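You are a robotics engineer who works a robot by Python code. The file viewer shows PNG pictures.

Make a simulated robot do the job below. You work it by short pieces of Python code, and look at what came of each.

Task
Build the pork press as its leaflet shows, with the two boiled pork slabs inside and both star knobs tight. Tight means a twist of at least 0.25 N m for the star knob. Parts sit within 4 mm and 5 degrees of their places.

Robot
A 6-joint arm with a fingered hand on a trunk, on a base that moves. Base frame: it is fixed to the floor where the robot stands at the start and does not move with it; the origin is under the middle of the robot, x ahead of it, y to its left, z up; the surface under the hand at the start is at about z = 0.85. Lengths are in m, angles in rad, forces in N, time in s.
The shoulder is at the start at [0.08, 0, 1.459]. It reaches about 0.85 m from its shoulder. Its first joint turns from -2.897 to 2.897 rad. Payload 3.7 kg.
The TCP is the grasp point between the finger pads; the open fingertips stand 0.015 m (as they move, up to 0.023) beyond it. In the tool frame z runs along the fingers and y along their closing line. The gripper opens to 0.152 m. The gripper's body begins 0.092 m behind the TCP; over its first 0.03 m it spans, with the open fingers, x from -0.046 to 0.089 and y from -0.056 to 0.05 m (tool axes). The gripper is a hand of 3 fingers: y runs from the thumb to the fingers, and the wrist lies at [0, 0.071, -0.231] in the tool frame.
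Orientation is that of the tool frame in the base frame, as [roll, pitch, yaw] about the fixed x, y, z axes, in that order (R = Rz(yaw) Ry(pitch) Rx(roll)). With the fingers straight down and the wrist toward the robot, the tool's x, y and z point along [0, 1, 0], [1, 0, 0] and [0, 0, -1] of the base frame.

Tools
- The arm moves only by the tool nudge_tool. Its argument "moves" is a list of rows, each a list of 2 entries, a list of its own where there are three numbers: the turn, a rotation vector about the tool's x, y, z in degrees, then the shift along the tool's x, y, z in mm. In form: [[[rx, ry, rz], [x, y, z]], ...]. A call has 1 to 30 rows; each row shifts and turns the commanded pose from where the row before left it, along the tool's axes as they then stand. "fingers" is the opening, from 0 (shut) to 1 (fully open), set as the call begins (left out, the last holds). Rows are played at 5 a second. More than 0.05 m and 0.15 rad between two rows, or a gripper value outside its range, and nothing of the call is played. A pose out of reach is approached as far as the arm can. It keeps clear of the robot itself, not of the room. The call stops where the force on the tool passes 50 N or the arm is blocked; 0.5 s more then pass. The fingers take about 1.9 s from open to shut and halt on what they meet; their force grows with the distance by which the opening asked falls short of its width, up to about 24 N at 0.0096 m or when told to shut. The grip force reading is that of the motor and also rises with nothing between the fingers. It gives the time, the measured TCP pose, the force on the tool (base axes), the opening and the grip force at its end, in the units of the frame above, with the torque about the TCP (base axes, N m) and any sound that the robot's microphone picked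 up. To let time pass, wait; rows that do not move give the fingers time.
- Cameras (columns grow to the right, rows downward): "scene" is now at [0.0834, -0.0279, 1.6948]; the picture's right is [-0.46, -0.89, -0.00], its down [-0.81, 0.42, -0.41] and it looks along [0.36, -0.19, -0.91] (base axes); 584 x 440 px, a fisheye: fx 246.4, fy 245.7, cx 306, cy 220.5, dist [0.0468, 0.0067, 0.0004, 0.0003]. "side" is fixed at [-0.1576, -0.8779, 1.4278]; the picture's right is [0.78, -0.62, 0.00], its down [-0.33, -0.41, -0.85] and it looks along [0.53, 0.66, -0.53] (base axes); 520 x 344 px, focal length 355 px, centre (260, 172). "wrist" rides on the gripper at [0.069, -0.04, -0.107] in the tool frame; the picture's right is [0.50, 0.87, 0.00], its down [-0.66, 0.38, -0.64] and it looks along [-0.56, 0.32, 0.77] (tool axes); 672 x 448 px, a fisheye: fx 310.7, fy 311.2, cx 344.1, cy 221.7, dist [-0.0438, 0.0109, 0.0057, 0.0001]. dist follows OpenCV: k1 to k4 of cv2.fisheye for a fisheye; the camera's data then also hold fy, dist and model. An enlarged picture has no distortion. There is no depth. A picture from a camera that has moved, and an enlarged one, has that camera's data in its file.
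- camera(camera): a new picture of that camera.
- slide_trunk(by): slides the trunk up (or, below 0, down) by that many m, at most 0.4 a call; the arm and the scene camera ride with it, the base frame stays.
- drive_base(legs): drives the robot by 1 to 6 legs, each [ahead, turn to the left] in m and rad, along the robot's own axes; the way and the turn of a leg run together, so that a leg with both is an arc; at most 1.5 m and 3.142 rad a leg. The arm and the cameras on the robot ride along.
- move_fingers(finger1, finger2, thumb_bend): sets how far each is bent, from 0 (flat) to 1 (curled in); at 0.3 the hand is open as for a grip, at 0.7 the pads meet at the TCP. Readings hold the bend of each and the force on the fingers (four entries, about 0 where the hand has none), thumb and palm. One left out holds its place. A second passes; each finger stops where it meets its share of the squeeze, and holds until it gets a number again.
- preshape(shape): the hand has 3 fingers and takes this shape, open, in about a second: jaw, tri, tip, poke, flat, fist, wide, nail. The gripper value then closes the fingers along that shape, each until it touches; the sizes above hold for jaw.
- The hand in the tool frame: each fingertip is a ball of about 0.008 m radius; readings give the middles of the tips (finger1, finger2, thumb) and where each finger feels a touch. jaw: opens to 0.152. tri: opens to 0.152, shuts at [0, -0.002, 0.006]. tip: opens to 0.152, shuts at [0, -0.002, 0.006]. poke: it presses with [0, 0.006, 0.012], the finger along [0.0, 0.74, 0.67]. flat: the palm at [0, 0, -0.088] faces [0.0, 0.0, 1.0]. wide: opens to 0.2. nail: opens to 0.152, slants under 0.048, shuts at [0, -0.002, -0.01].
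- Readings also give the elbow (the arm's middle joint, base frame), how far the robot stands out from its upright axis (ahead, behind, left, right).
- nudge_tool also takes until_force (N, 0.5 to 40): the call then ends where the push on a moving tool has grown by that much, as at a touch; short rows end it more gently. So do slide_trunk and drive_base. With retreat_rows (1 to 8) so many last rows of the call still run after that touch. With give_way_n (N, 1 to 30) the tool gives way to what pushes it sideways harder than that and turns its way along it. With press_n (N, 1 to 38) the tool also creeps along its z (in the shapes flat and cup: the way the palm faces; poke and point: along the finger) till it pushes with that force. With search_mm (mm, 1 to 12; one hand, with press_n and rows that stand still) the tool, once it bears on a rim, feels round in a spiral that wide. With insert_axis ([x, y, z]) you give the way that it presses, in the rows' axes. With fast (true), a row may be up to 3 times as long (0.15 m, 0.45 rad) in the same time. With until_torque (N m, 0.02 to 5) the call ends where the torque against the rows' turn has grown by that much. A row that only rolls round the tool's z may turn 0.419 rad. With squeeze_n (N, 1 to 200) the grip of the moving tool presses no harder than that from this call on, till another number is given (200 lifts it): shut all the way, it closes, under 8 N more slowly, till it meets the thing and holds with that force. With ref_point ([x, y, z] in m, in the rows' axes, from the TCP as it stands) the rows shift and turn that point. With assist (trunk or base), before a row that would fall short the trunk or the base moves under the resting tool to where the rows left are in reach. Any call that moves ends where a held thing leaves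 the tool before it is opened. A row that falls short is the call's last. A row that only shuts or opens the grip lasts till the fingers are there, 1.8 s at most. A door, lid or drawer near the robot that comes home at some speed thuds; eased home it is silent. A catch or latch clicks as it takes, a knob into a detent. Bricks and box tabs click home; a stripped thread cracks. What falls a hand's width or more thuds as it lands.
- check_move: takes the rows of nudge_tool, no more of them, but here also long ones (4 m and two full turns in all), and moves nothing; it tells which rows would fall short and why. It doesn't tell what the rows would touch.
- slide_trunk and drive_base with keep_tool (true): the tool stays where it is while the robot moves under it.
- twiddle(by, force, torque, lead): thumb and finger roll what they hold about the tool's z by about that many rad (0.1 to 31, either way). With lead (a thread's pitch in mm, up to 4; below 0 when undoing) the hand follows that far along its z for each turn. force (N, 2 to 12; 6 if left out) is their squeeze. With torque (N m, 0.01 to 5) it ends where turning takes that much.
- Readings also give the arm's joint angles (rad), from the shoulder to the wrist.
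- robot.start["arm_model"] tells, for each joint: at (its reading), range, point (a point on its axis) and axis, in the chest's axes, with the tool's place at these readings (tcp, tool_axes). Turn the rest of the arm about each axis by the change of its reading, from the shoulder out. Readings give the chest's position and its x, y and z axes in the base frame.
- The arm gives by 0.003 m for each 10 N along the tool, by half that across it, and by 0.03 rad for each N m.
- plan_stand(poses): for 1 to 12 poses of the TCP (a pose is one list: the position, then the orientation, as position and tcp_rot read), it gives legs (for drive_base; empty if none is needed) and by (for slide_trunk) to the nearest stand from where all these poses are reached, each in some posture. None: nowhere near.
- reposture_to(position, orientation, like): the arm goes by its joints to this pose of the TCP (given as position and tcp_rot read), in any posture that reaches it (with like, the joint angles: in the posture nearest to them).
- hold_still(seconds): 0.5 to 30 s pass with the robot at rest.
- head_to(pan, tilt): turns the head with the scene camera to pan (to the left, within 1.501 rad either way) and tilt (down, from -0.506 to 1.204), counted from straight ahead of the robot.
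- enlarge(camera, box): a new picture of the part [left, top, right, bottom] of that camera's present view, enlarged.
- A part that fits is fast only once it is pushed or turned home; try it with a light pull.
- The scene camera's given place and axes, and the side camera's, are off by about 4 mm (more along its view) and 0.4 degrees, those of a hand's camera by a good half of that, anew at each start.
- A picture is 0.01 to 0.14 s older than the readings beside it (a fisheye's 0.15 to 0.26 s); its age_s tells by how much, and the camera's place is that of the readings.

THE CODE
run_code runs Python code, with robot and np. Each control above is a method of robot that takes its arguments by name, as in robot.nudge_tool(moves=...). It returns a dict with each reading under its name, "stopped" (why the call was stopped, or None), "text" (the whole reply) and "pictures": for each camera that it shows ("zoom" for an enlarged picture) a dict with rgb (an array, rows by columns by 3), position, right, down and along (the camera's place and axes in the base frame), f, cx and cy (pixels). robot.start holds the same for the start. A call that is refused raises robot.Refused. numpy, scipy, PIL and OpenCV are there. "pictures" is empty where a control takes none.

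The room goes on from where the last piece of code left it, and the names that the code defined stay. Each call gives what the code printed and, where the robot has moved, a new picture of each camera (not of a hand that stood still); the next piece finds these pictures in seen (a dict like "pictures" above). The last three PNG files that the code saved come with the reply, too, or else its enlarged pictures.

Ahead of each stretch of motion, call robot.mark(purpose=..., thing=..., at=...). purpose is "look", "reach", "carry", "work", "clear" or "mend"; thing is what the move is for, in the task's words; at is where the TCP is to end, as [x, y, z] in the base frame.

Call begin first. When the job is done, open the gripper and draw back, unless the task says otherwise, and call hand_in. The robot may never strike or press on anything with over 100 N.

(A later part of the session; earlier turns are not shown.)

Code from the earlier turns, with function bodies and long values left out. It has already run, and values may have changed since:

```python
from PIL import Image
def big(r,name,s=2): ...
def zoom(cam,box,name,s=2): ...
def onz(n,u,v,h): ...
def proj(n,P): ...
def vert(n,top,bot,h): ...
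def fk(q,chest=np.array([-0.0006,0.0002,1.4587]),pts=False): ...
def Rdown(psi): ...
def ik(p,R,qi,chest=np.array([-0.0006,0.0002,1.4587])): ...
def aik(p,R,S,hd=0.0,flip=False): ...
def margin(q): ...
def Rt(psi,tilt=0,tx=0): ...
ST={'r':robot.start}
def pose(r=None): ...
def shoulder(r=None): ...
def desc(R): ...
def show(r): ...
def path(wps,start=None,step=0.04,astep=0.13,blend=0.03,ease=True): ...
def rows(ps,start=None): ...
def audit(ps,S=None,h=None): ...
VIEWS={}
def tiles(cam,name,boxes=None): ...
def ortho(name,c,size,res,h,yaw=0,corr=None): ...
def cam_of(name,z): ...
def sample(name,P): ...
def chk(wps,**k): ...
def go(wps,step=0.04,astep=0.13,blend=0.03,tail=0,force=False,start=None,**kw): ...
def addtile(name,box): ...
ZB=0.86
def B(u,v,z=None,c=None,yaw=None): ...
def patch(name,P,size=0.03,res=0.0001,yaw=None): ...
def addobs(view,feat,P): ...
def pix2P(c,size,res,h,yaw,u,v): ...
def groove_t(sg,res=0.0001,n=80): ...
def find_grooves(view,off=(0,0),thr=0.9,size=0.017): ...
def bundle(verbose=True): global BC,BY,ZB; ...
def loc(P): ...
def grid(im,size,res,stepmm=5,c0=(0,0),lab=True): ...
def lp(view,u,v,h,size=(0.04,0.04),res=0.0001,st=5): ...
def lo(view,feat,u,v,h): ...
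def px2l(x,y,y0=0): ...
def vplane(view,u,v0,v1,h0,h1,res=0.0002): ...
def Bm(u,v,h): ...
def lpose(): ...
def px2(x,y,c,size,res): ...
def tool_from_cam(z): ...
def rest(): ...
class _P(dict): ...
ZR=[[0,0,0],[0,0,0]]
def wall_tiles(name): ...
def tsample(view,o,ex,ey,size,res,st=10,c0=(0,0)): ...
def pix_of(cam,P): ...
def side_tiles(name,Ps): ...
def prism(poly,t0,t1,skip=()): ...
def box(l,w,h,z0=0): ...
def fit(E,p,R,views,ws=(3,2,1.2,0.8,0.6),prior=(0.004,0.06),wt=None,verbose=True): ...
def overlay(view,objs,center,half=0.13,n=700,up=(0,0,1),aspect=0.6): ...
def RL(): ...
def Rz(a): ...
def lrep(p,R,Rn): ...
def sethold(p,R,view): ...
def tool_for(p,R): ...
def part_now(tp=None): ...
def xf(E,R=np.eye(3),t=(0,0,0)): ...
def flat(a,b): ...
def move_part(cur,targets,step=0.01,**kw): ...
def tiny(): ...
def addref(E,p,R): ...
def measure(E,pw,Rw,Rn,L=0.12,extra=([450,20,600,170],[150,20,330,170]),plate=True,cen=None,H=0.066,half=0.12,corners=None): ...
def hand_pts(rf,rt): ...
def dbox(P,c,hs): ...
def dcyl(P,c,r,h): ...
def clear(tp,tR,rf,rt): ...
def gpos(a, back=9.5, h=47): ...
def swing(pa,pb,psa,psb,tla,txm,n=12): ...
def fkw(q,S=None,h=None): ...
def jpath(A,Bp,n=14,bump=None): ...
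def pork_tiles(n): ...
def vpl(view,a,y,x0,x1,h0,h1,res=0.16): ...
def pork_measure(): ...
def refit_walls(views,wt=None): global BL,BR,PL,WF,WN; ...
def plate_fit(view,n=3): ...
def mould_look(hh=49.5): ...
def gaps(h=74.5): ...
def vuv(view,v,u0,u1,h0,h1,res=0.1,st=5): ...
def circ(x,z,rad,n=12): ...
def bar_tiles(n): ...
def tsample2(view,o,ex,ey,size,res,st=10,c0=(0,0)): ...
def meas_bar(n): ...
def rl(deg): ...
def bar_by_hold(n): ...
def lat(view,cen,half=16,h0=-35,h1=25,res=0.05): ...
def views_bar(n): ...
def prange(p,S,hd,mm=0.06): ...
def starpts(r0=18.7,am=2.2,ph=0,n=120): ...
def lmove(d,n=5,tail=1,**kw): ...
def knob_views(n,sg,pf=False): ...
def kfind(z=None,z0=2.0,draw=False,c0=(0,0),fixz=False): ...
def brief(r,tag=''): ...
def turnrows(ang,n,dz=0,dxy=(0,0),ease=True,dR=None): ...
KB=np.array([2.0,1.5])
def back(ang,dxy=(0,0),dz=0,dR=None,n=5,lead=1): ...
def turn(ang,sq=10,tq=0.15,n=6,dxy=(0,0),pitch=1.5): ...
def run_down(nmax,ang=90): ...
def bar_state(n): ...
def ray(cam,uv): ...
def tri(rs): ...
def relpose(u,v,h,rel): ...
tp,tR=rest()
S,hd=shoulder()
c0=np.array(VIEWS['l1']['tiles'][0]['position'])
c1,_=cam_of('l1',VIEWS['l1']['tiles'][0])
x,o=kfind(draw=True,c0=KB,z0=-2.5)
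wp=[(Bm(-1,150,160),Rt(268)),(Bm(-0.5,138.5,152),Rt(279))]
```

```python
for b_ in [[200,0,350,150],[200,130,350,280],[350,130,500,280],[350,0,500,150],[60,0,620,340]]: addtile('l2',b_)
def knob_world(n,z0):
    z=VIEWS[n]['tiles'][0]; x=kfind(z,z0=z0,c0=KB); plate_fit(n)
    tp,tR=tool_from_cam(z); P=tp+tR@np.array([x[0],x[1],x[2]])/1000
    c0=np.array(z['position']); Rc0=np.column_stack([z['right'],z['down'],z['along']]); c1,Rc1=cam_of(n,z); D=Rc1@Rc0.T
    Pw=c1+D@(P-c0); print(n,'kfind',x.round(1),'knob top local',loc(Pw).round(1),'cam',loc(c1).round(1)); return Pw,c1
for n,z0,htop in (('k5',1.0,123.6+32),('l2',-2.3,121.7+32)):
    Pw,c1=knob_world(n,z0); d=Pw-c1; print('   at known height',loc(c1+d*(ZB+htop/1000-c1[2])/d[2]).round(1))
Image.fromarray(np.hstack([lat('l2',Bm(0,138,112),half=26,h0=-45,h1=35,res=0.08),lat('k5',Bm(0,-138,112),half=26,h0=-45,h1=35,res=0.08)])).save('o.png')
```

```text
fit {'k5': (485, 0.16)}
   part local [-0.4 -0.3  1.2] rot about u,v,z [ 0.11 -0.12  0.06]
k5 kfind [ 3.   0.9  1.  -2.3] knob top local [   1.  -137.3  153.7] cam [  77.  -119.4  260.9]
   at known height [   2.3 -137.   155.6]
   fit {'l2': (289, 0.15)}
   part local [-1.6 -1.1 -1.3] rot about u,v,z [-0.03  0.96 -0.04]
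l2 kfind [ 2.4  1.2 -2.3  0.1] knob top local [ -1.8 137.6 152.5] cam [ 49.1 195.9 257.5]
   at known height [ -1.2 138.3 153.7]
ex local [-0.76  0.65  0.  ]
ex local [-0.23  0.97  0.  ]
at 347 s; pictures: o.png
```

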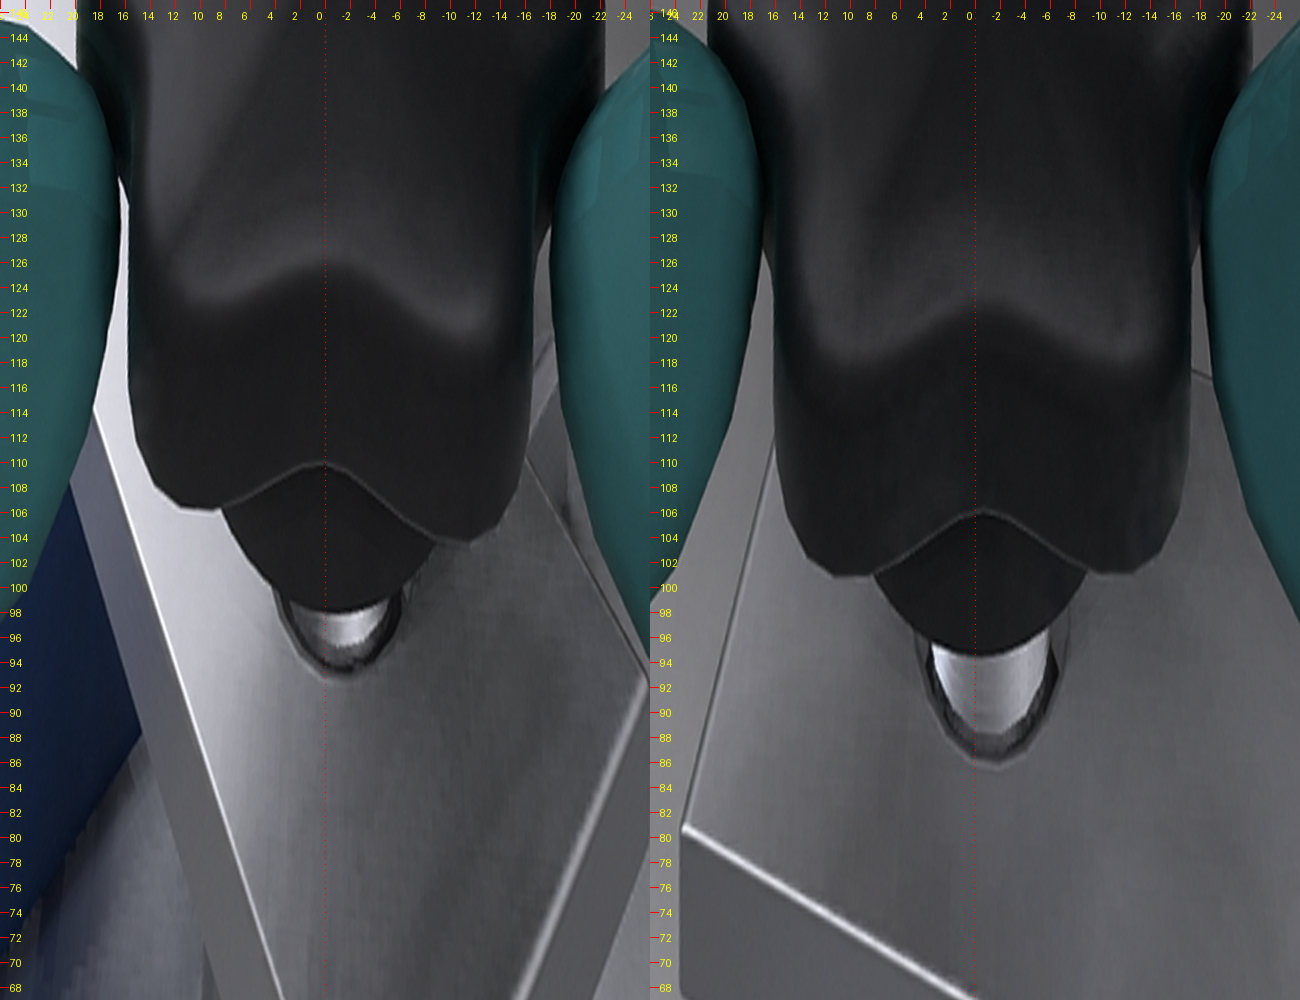

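```python
r=lmove([-2.4,-1.5,-4.2],n=5)
knob_views('l3',1); z=VIEWS['l3']['tiles'][0]; print(loc(np.array(z['position'])).round(1))
```

```text
t 349.1 stop None p [ 0.4146 -0.0513  1.0037] psi -81.23 tilt [ 0.03 -0.06 -0.  ] F [-0.2, -0.3, -0.2] T [-0.01, 0.0, 0.01] gap 0.0381 grip 11.3
   q [0.11, 0.682, 0.0, 1.037, 0.695, -1.908, 1.398] chest [-0.1521, -0.0171, 1.4718] ff [11.2, 9.0, 0.0, 0.0, 9.9, 0.0] tips [[0.0234, 0.0142, 0.0058], [-0.0217, 0.0121, 0.006], [0.0, -0.0266, 0.0056]]
   rest local [  0.6 135.  145.9] dpsi 16.17 tilt [-0.01 -0.17  0.  ]
l3 2 tiles 3.5s
l3s 1 tiles 0.7s
ex local [-0.71  0.7   0.  ]
ex local [ 0.89 -0.46  0.  ]
[ 56.3 192.8 252.2]
at 349 s; pictures: scene, wrist, side, o.png
```

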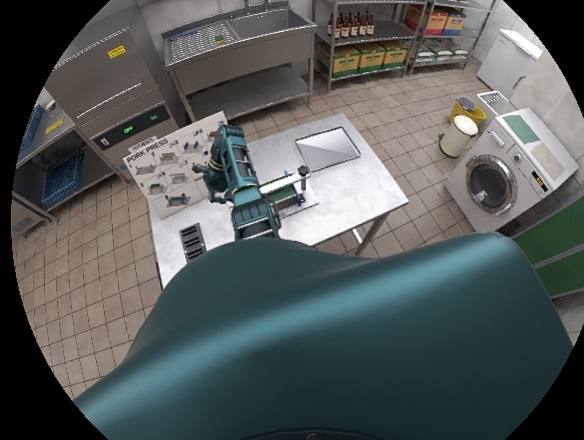

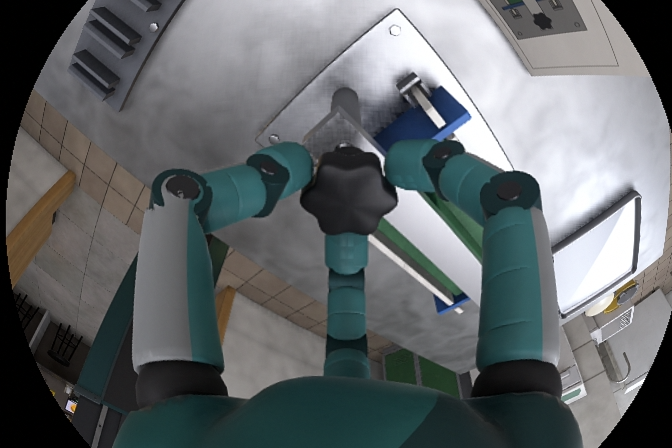

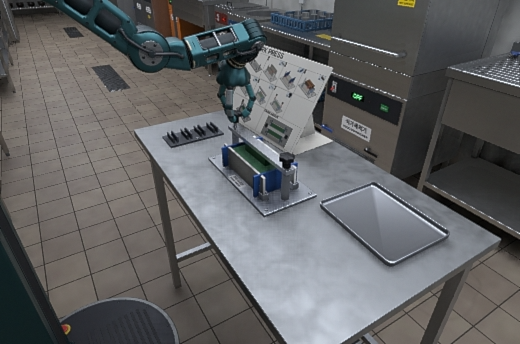

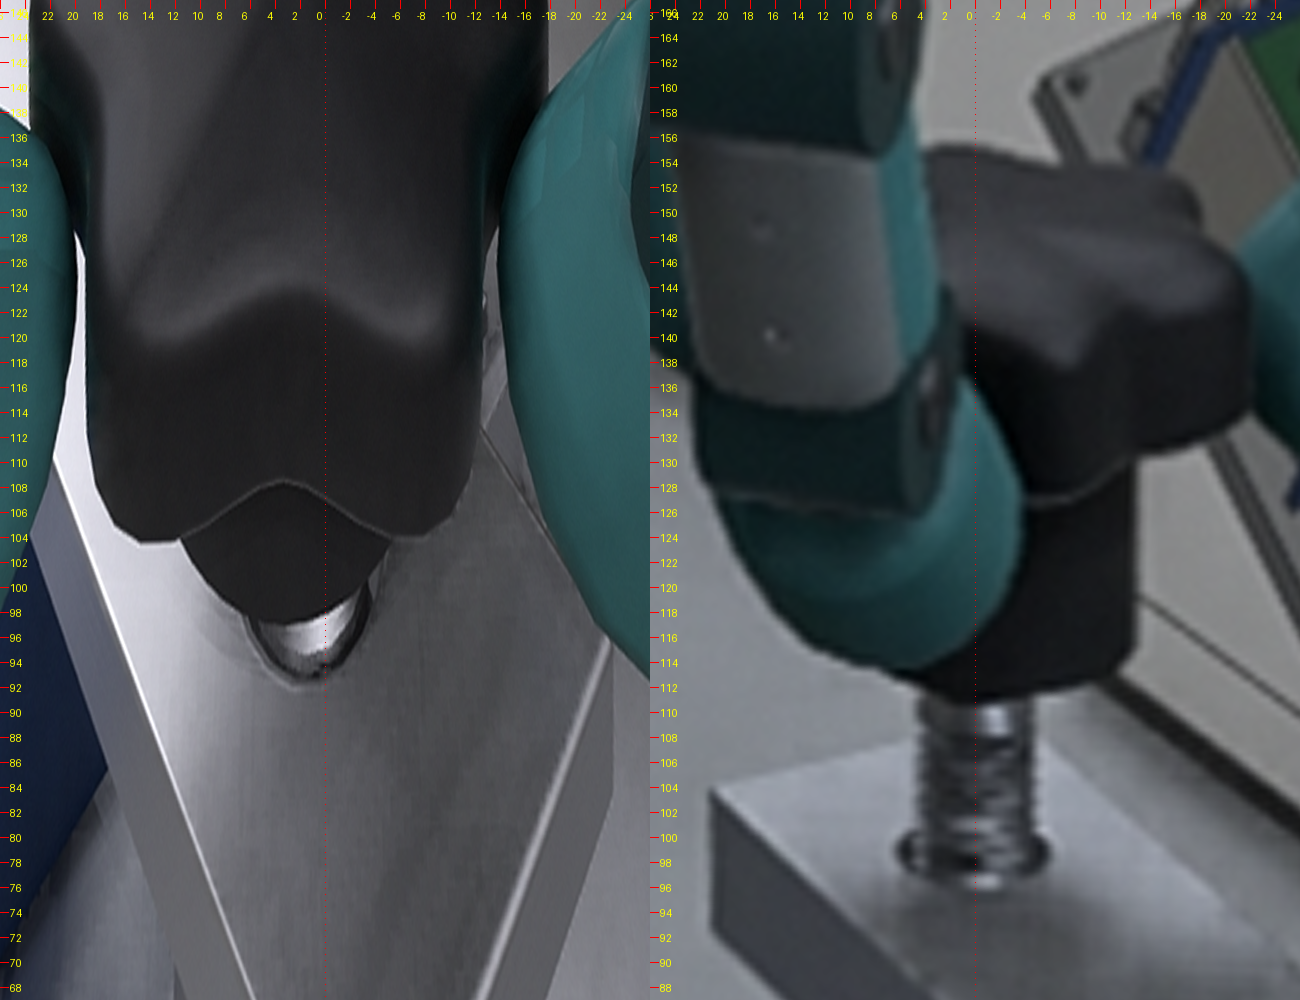

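```python
r=lmove([-1.6,0.5,0],n=3)
knob_views('l4',1); z=VIEWS['l4']['tiles'][0]; print(loc(np.array(z['position'])).round(1))
```

```text
t 350.4 stop None p [ 0.4114 -0.05    1.0045] psi -81.23 tilt [ 0.03 -0.06 -0.  ] F [0.3, 0.4, -0.7] T [0.01, 0.01, -0.02] gap 0.0369 grip 11.0
   q [0.108, 0.675, 0.0, 1.052, 0.696, -1.915, 1.405] chest [-0.1521, -0.0172, 1.4718] ff [11.3, 8.6, 0.0, 0.0, 9.9, 0.0] tips [[0.0234, 0.0142, 0.0058], [-0.0217, 0.0121, 0.006], [-0.0001, -0.0262, 0.0059]]
   rest local [ -1.8 136.3 146.5] dpsi 16.15 tilt [-0.06 -0.15  0.  ]
l4 2 tiles 3.7s
l4s 1 tiles 0.7s
ex local [-0.74  0.67  0.  ]
ex local [ 0.89 -0.46  0.  ]
[ 53.9 194.2 252.8]
at 350 s; pictures: scene, wrist, side, o.png
```

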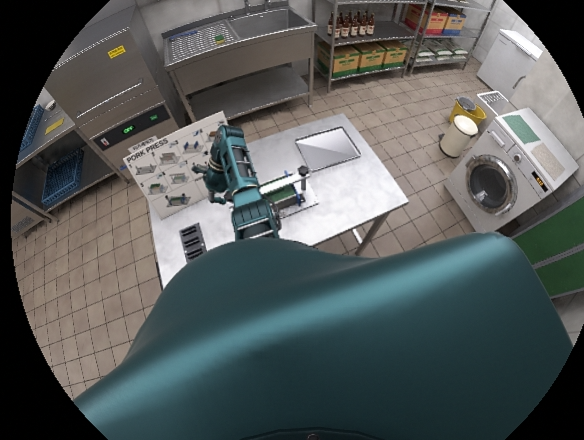

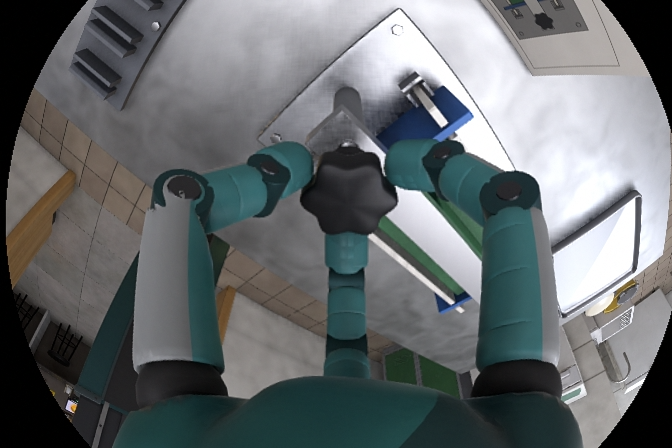

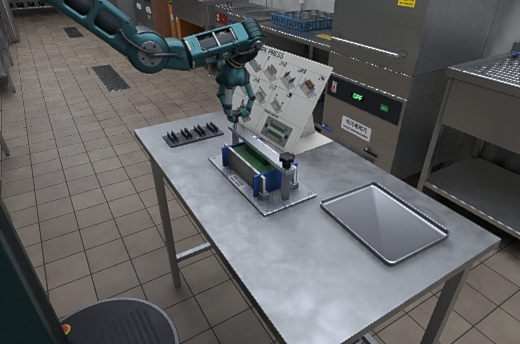

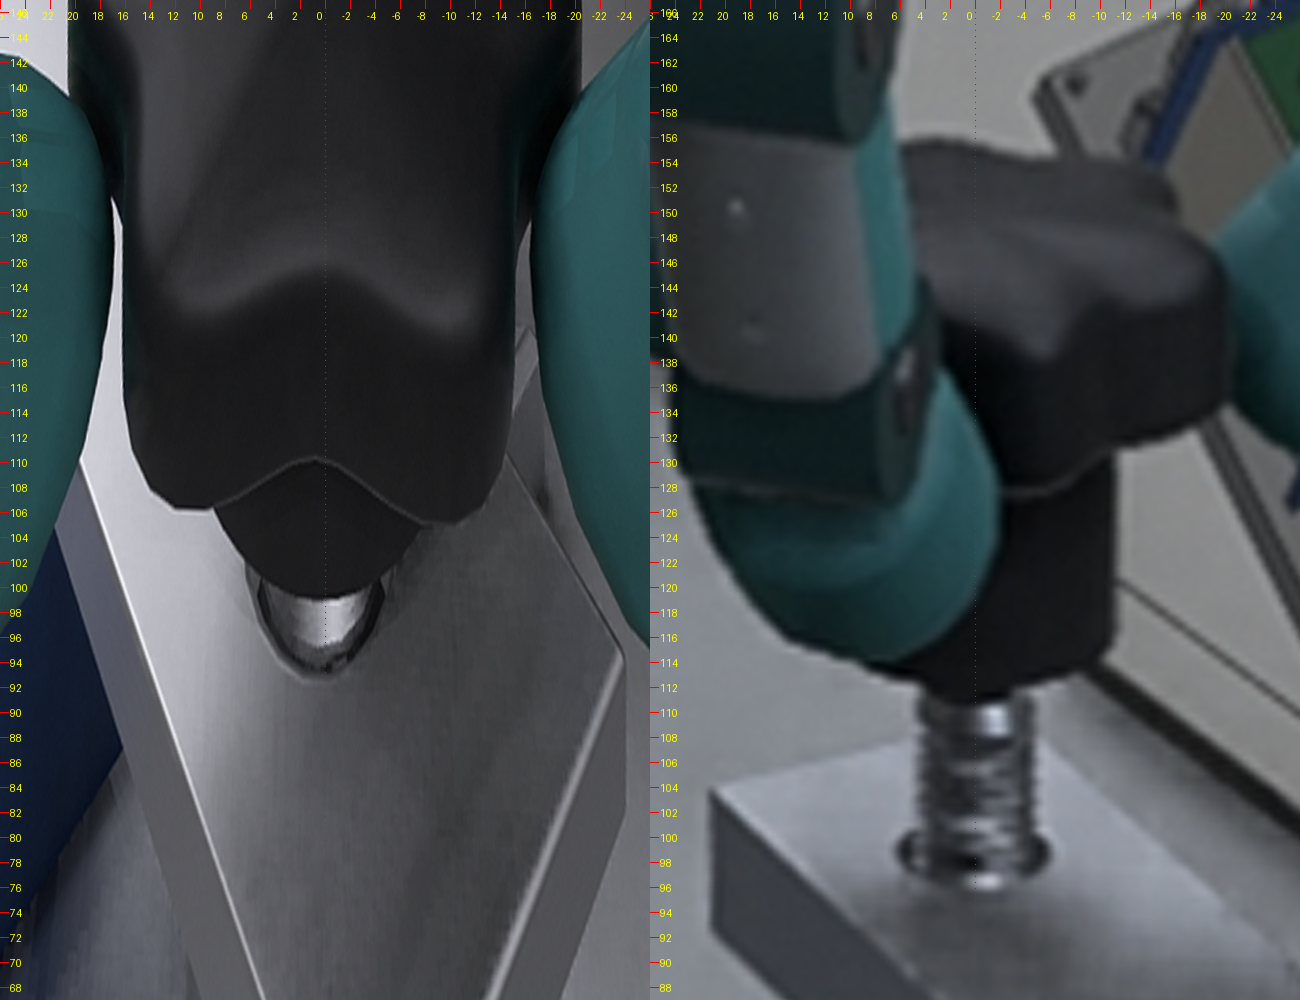

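```python
r=show(robot.slide_trunk(by=-0.014,until_force=3))
knob_views('l5',1); S,hd=shoulder(); print([[y for y in prange(Bm(0,138,h),S,hd,0.05) if y[0]>0] for h in (135,128)])
```

```text
t 352.0 stop the force on the tool changed by as much as was asked; the commanded pose is now the measured one p [ 0.412  -0.0504  0.9921] psi -81.23 tilt [ 0.15 -0.06 -0.  ] F [0.9, -0.2, -0.3] T [0.04, 0.01, -0.01] gap 0.0374 grip 12.1
   q [0.11, 0.675, 0.0, 1.056, 0.698, -1.918, 1.407] chest [-0.1519, -0.0172, 1.4597] ff [12.8, 9.6, 0.0, 0.0, 11.2, 0.0] tips [[0.0234, 0.0136, 0.0051], [-0.0217, 0.0121, 0.006], [0.0002, -0.0263, 0.0046]]
   rest local [ -2.7 136.3 135.1] dpsi 16.12 tilt [ 0.1  -0.29 -0.  ]
l5 2 tiles 3.9s
l5s 1 tiles 0.7s
ex local [-0.74  0.67  0.  ]
ex local [ 0.89 -0.46  0.  ]
[[(12, 108)], [(12, 111)]]
at 352 s; pictures: scene, wrist, side, o.png
```

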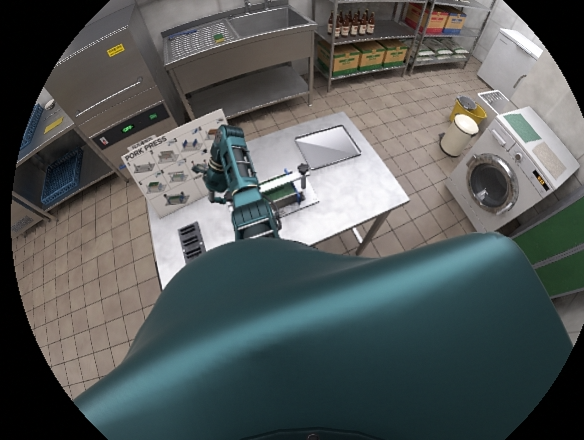

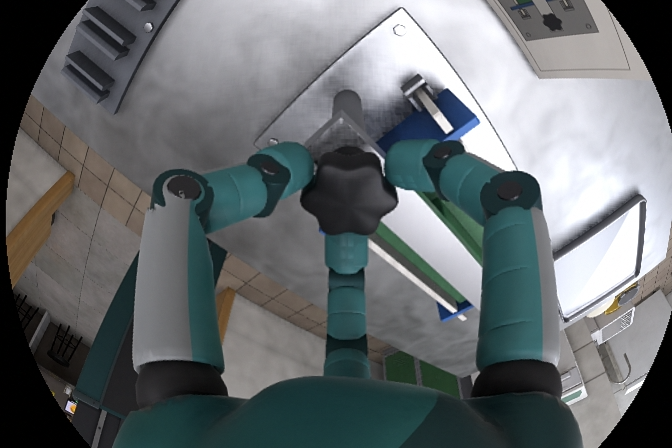

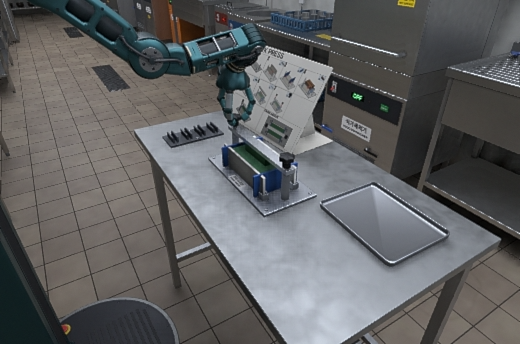

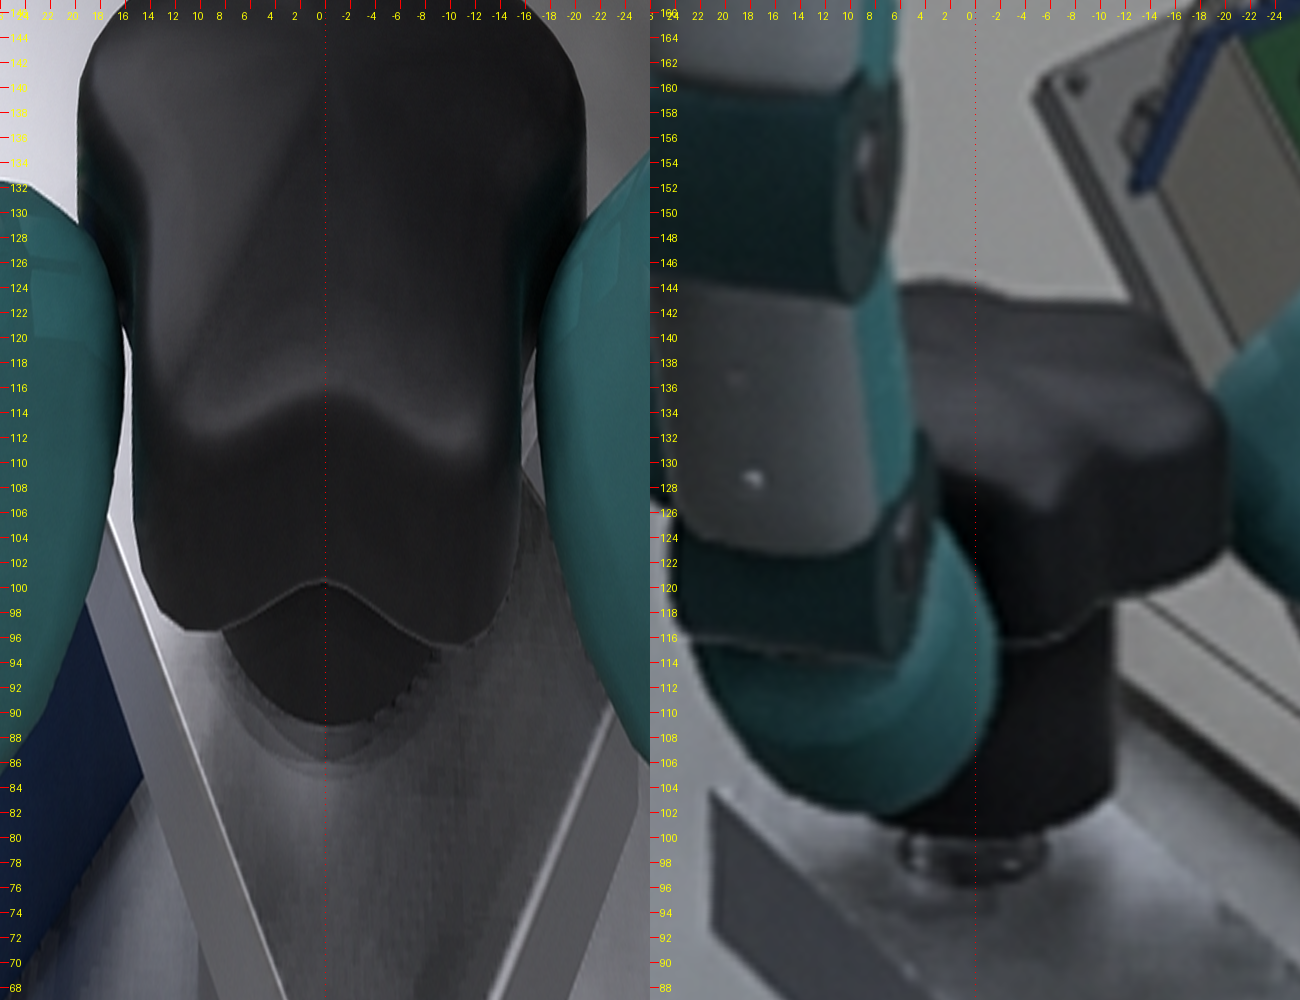

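```python
robot.mark(purpose='work',thing='star knob',at=Bm(0,138,130).tolist())
rw=[[[0,0,a],[0,0,0]] for a in [5]+[9.6]*8+[5]]
t=robot.check_move(moves=rw)['text']; print(t[:40]); assert t.startswith('every')
r=brief(robot.nudge_tool(moves=rw,press_n=3,until_torque=0.2),'start')
assert not r['stopped']
x=back(90,dz=-2.0); r=turn(90)
if not r['stopped']: run_down(1)
knob_views('l6',1)
```

```text
every row is in reach
fingertips at the 
start t 354.6  loc [ -1.1 138.6 133.7] psi 191.7 F [1.4, 2.1, 3.7] T [0.0, -0.05, 0.03] gap 0.0371 ff [15.6, 13.0, 15.9]
back t 357.1  loc [ -3.4 137.5 134.1] psi 282.1 F [-0.7, -0.9, 0.2] T [0.02, 0.02, -0.01] gap 0.0575 ff [0.1, 0.1, 0.0]
      knob [0.3 0.2] z -2.7 phase 28.9
turn t 360.5  loc [  0.3 139.  132.7] psi 192.1 F [2.2, 2.4, -0.9] T [0.01, 0.01, 0.02] gap 0.033 ff [7.9, 9.0, 7.7]
back t 363.2  loc [ -2.1 137.7 134.1] psi 282.2 F [0.4, -0.5, -0.6] T [-0.03, 0.01, 0.01] gap 0.0562 ff [0.1, 0.0, 0.1]
      knob [-0.4  0.1] z -1.9 phase -1.6
turn t 366.3  loc [ -0.3 137.6 134. ] psi 192.0 F [0.7, 1.9, 0.5] T [0.02, -0.02, 0.05] gap 0.0375 ff [7.3, 7.6, 8.6]
   rest local [ -0.9 137.1 133.8] dpsi 19.36 tilt [ 0.15 -0.12 -0.  ]
l6 2 tiles 4.2s
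l6s 1 tiles 0.9s
ex local [0.65 0.76 0.  ]
ex local [ 0.89 -0.46  0.  ]
at 366 s; pictures: scene, wrist, side, o.png
```

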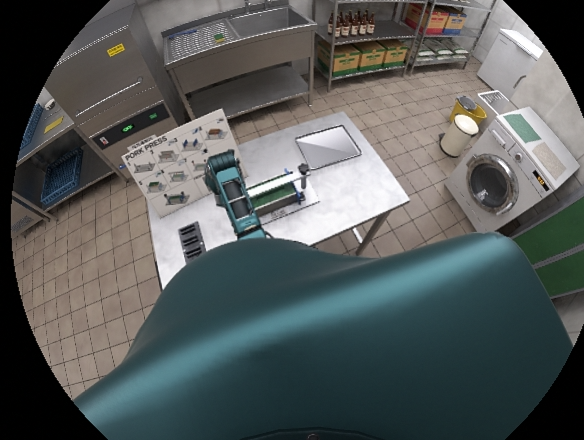

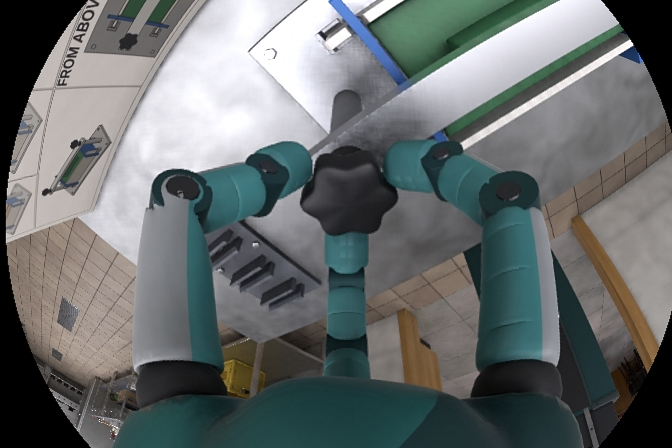

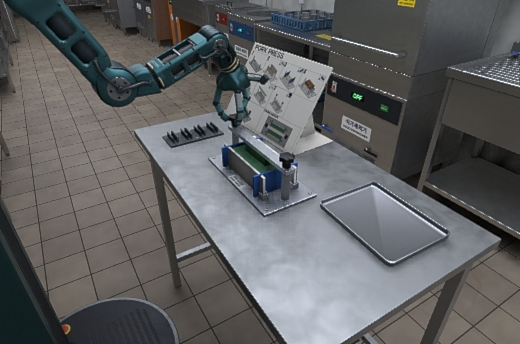

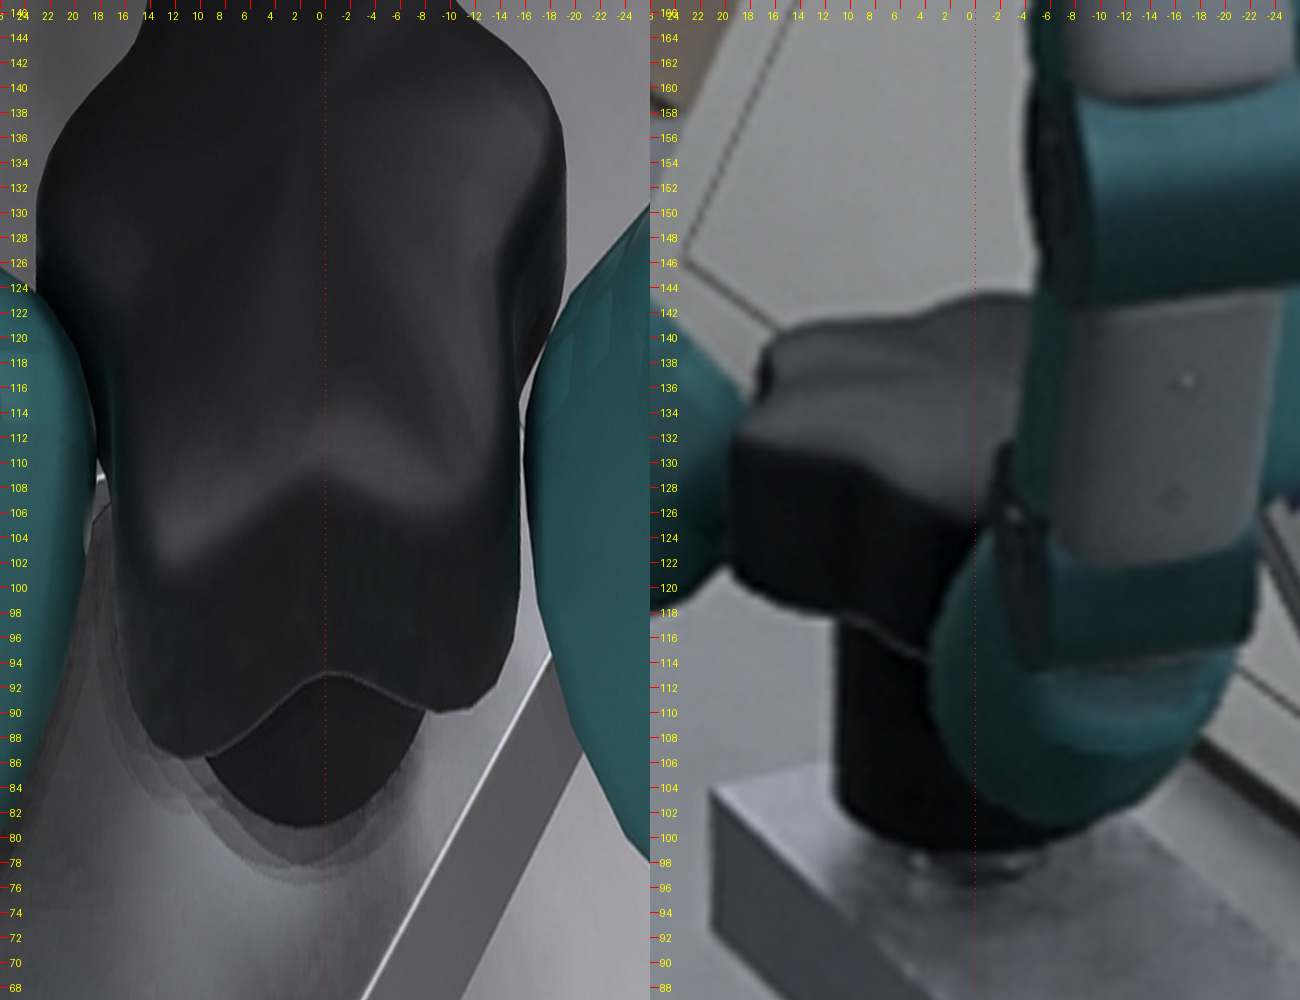

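```python
x=back(90,dz=-1.8); r=turn(90)
if not r['stopped']: run_down(11)
Image.fromarray(bar_state('q2')).save('o.png')
```

```text
back t 368.7  loc [ -1.3 135.7 134.3] psi 282.0 F [-0.2, 0.6, -0.4] T [-0.02, -0.01, 0.02] gap 0.0573 ff [0.0, 0.0, 0.0]
      knob [-0.2 -0.3] z -1.2 phase 20.6
turn t 372.0  loc [ -0.9 137.8 133.8] psi 191.8 F [1.1, 2.5, -0.1] T [0.03, -0.04, 0.02] gap 0.0322 ff [7.0, 6.9, 8.1]
back t 374.6  loc [ -1.7 137.6 134.6] psi 282.1 F [0.1, -0.3, -0.1] T [-0.01, -0.01, -0.01] gap 0.0561 ff [0.0, 0.1, 0.1]
      knob [0.6 1.1] z -1.1 phase -6.6
turn t 377.3  loc [ -0.3 137.4 133.7] psi 191.8 F [1.3, 2.3, -0.1] T [-0.02, 0.03, 0.03] gap 0.0342 ff [5.9, 6.9, 7.7]
back t 380.0  loc [ -1.  135.8 132.8] psi 282.0 F [0.2, -0.3, -0.7] T [0.0, -0.03, -0.01] gap 0.0569 ff [0.1, 0.0, 0.0]
      knob [ 0.4 -0.5] z -1.3 phase 11.4
turn t 382.8  loc [ -0.5 137.6 133.1] psi 191.6 F [1.8, 3.0, 0.0] T [0.04, 0.01, 0.05] gap 0.0346 ff [6.9, 7.4, 9.4]
back t 385.4  loc [ -1.5 137.6 132.9] psi 281.9 F [0.0, -0.7, 0.0] T [0.02, 0.0, 0.04] gap 0.0575 ff [0.0, 0.1, 0.0]
      knob [-0.1  0.9] z -1.9 phase -15.8
turn t 388.7  loc [ -1.1 138.2 131.8] psi 192.0 F [2.2, 1.0, 0.8] T [0.04, -0.01, 0.03] gap 0.0336 ff [4.5, 6.0, 6.9]
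back t 391.3  loc [ -0.2 137.2 133. ] psi 281.7 F [0.0, 0.0, 0.3] T [-0.01, 0.01, -0.01] gap 0.0554 ff [0.1, 0.1, 0.0]
      knob [-0.3  0.6] z -1.5 phase 6.6
turn t 394.5  loc [ -0.4 137.3 132.6] psi 191.6 F [3.0, 2.6, -0.1] T [0.01, -0.02, 0.04] gap 0.0337 ff [5.4, 6.0, 6.4]
back t 397.4  loc [ -0.6 137.5 135.3] psi 281.8 F [0.3, 0.3, 0.0] T [-0.04, 0.0, 0.02] gap 0.0564 ff [0.0, 0.1, 0.1]
      knob [-0.8 -0.3] z -0.1 phase -17.8
turn t 400.8  loc [ -1.7 138.1 133.3] psi 192.1 F [0.9, -0.4, -2.7] T [0.0, -0.01, 0.03] gap 0.0354 ff [7.7, 7.7, 7.2]
back t 404.2  loc [ -1.8 137.7 132.4] psi 281.6 F [-0.5, 0.3, 0.4] T [-0.01, -0.03, -0.03] gap 0.0551 ff [0.1, 0.0, 0.0]
      knob [-0.3  1.2] z 0.5 phase 9.5
turn t 406.9  loc [  1.2 138.3 132.1] psi 192.0 F [3.8, 1.6, 0.3] T [0.02, -0.06, 0.06] gap 0.0328 ff [7.4, 7.1, 10.2]
back t 410.4  loc [ -2.9 136.2 132.5] psi 281.8 F [-0.5, -0.2, 0.1] T [0.01, 0.0, 0.06] gap 0.0541 ff [0.1, 0.1, 0.0]
      knob [1.3 1.1] z -1.2 phase -18.7
turn t 413.1  loc [  0.1 138.4 131.4] psi 191.6 F [3.3, 3.4, -0.2] T [0.03, 0.04, 0.02] gap 0.03 ff [8.2, 8.2, 10.2]
back t 416.2  loc [ -0.6 137.  132.2] psi 281.9 F [-0.6, -0.1, -0.2] T [0.0, -0.02, 0.02] gap 0.0566 ff [0.0, 0.1, 0.1]
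      knob [-0.5 -0.3] z -0.6 phase 8.7
turn t 419.1  loc [ -2.  138.1 131.7] psi 191.8 F [0.2, 1.0, -0.5] T [-0.05, -0.03, 0.0] gap 0.0351 ff [5.8, 5.6, 5.2]
back t 421.8  loc [ -1.5 137.1 131.8] psi 282.0 F [0.2, 0.1, 0.3] T [0.02, -0.02, -0.01] gap 0.0555 ff [0.1, 0.0, 0.0]
      knob [0.4 0.1] z -1.6 phase -19.8
turn t 425.0  loc [ -0.7 137.8 130.2] psi 191.7 F [1.3, 0.4, -0.5] T [0.0, 0.0, 0.03] gap 0.032 ff [6.9, 6.4, 6.5]
back t 427.7  loc [ -1.8 136.3 131.4] psi 281.8 F [0.3, 0.4, 0.5] T [-0.03, -0.01, 0.01] gap 0.0565 ff [0.0, 0.0, 0.1]
      knob [0.1 0.8] z -0.5 phase 8.6
turn t 430.8  loc [ -0.6 137.  129.6] psi 191.3 F [1.9, 0.5, -0.3] T [0.0, -0.03, 0.01] gap 0.0357 ff [8.2, 6.9, 7.6]
back t 433.3  loc [ -3.2 137.4 130.8] psi 282.0 F [0.8, -0.5, 0.1] T [0.02, 0.0, -0.01] gap 0.0577 ff [0.0, 0.1, 0.1]
      knob [0.9 0.1] z -1.4 phase -18.3
turn t 436.4  loc [ -0.8 139.1 130.5] psi 191.3 F [1.0, 3.1, -0.2] T [0.01, -0.05, 0.03] gap 0.0334 ff [6.5, 7.3, 7.6]
q2 4 tiles 2.7s
ex local [ 0.89 -0.46  0.  ]
ex local [ 0.8 -0.6  0. ]
at 436 s; pictures: scene, wrist, side, o.png
```

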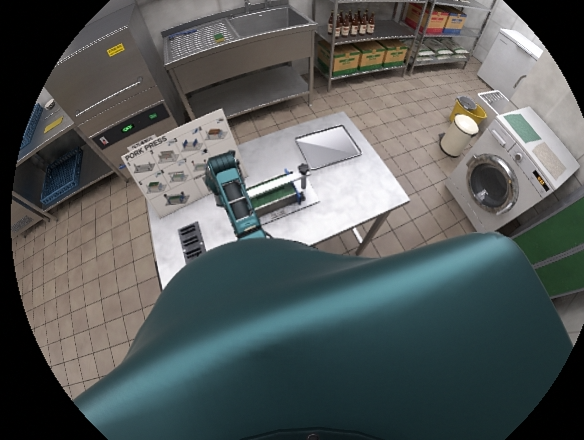

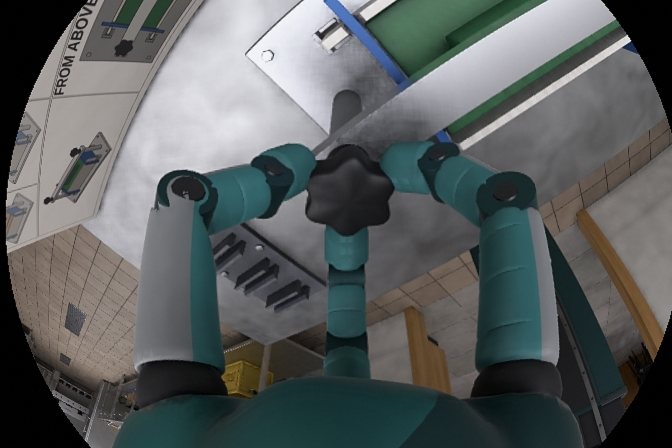

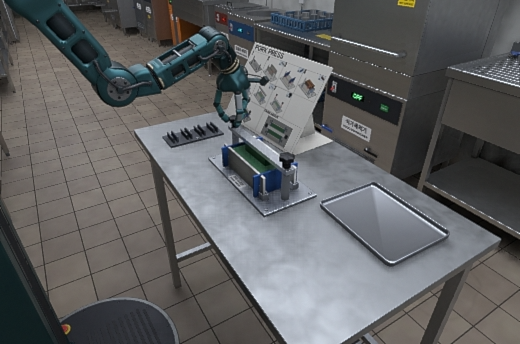

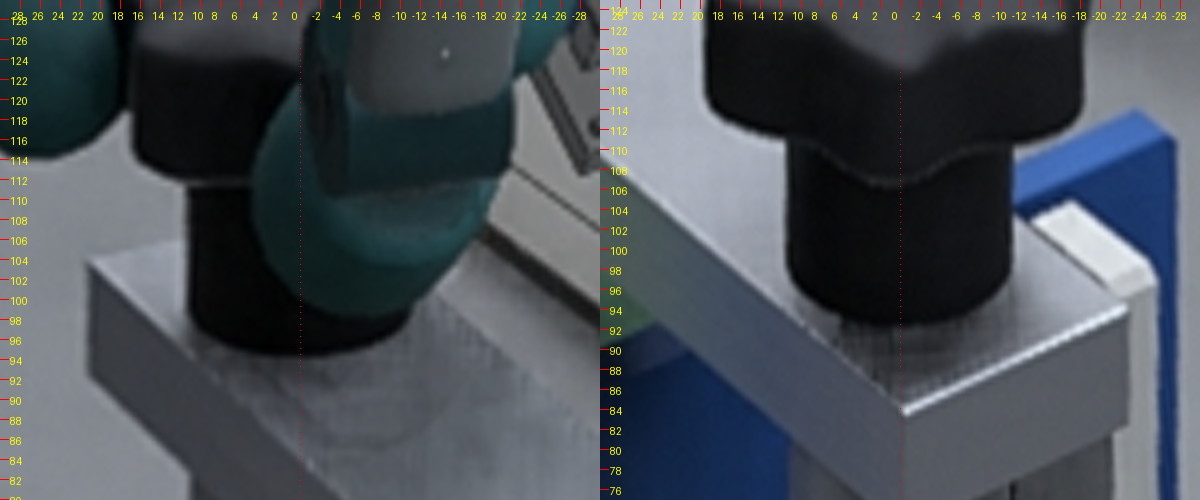

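```python
for i in range(3):
    x=back(90)
    r=turn(90,sq=14,tq=0.15,n=(9 if i==0 else 14))
    if r['stopped']: break
Image.fromarray(bar_state('q3')).save('o.png')
```

```text
back t 439.1  loc [ -3.3 136.9 130.9] psi 281.9 F [-0.6, 0.3, -0.6] T [0.05, 0.05, -0.01] gap 0.0575 ff [0.0, 0.1, 0.0]
      knob [0.8 1.2] z -1.4 phase 3.4
turn t 442.7  loc [ -0.1 140.2 130.6] psi 191.6 F [0.2, 4.1, 0.3] T [0.0, 0.01, 0.05] gap 0.0367 ff [11.7, 11.2, 11.5]
back t 445.2  loc [ -2.3 137.2 130.6] psi 282.0 F [-0.4, -0.5, 0.1] T [0.0, -0.01, 0.02] gap 0.0572 ff [0.0, 0.0, 0.1]
      knob [ 1.2 -1.1] z -2.4 phase -24.7
turn t 449.9 STOP stopped in row 14: the torque grew by the amount asked; the commanded pose is now the measured one loc [  0.2 138.4 128.9] psi 209.1 F [0.5, 2.7, 0.5] T [0.0, 0.03, 0.02] gap 0.031 ff [11.5, 12.5, 13.9]
q3 4 tiles 3.2s
ex local [ 0.89 -0.46  0.  ]
ex local [ 0.8 -0.6  0. ]
at 450 s; pictures: scene, wrist, side, o.png
```

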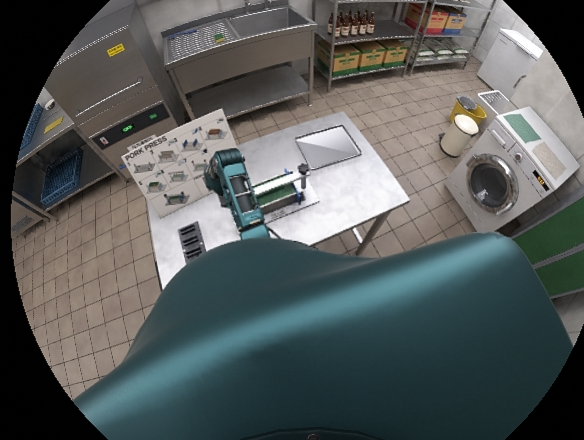

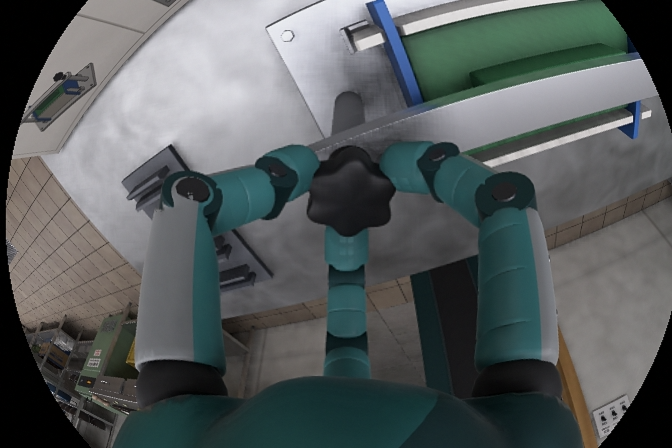

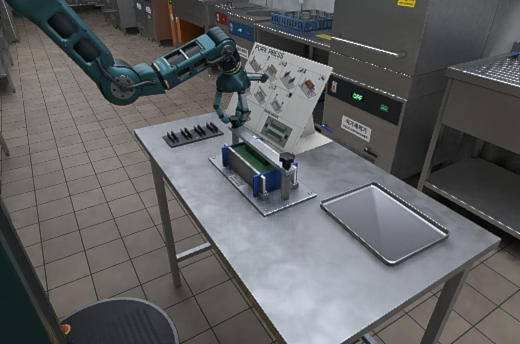

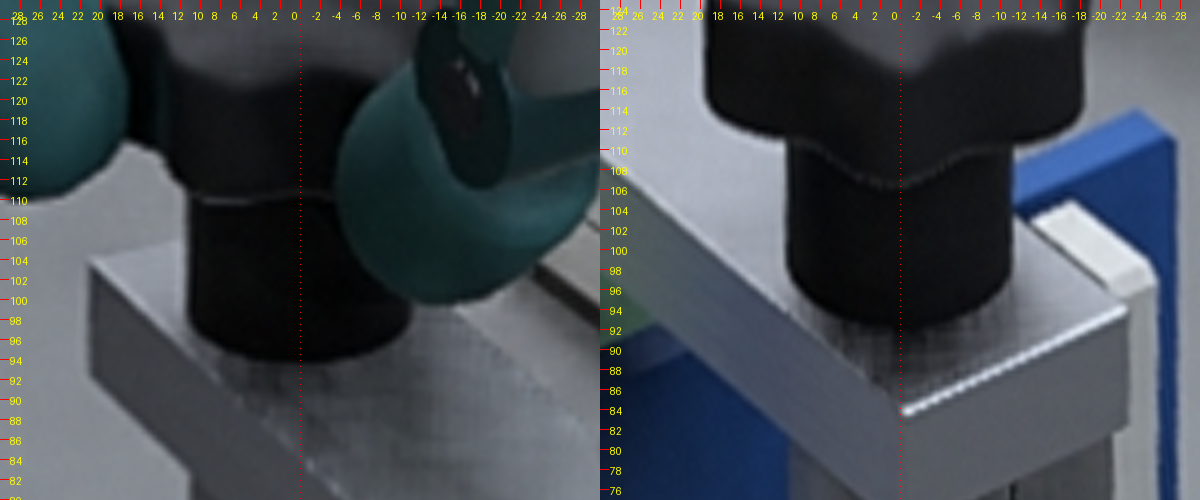

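```python
r=brief(robot.nudge_tool(moves=[ZR]+[[[0,0,1.2],[0,0,0]]]*6+[ZR]*2,fingers=0,squeeze_n=22,until_torque=0.5),'tighten')
for i in range(3):
    T=r['ft_torque'][2]
    if r['stopped'] or T>=0.39: break
    d=min((0.43-T)/0.032,6.0); n=max(2,int(np.ceil(d/1.2)))
    r=brief(robot.nudge_tool(moves=[[[0,0,d/n],[0,0,0]]]*n+[ZR]*2,until_torque=0.52-T),'tighten')
print(r['text']); Image.fromarray(bar_state('q4')).save('o.png')
```

```text
tighten t 452.9  loc [  0.4 138.5 128.6] psi 202.6 F [1.3, 2.0, 0.0] T [0.01, -0.03, 0.27] gap 0.0315 ff [18.5, 18.9, 22.2]
tighten t 454.9  loc [  0.5 138.4 128.6] psi 197.4 F [1.1, 2.6, 0.4] T [0.0, -0.03, 0.35] gap 0.0315 ff [18.5, 19.3, 21.9]
tighten t 456.4  loc [  0.5 138.5 128.4] psi 195.4 F [3.3, 1.2, 1.0] T [0.0, -0.03, 0.36] gap 0.0315 ff [19.0, 19.3, 22.3]
tighten t 458.4  loc [  0.6 138.6 128.7] psi 193.1 F [1.6, 0.3, -2.4] T [-0.02, 0.0, 0.37] gap 0.0317 ff [19.1, 19.3, 20.6]
clock: 458.4
position: [0.4141, -0.0489, 0.9862]
tcp_rot: [-3.139, 0.005, -1.343]
ft_force: [1.6, 0.3, -2.4]
mean force: [0.6, 0.2, -0.2]
ft_torque: [-0.02, 0.0, 0.37]
finger_gap: 0.0317
grasp_force: 21.9
shape: tip
bend: [0.62, 0.63, 0.62]
finger forces: [19.1, 19.3, 0.1, 0.0, 20.6, 0.1]
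fingertips: [[0.0214, 0.0123, 0.0051], [-0.0188, 0.0112, 0.0049], [0.0001, -0.0218, 0.0053]]
touch: [[0.0166, 0.0095, 0.0048], [-0.0139, 0.0084, 0.0047], [-0.0002, -0.0172, 0.0052]]
joint angles: [0.017, 0.386, 0.0, 1.552, 0.223, -1.272, 2.822]
elbow: [0.0864, -0.0397, 1.1567]
joints allow a turn about the tool's z of: [0.0, -1.745]
trunk travel left (down, up): [-0.821, 0.019]
robot x, y, heading: [-0.1516, -0.0164, -0.083]
stands out: [0.65, 0.268, 0.304, 0.304]
chest position: [-0.1513, -0.016, 1.4603]
chest axes: [[0.9965, -0.0837, -0.0012], [0.0837, 0.9965, -0.0001], [0.0012, 0.0, 1.0]]
head pan, tilt: [-0.476, 1.15]
q4 4 tiles 2.9s
ex local [ 0.89 -0.46  0.  ]
ex local [ 0.8 -0.6  0. ]
at 458 s; pictures: scene, wrist, side, o.png
```

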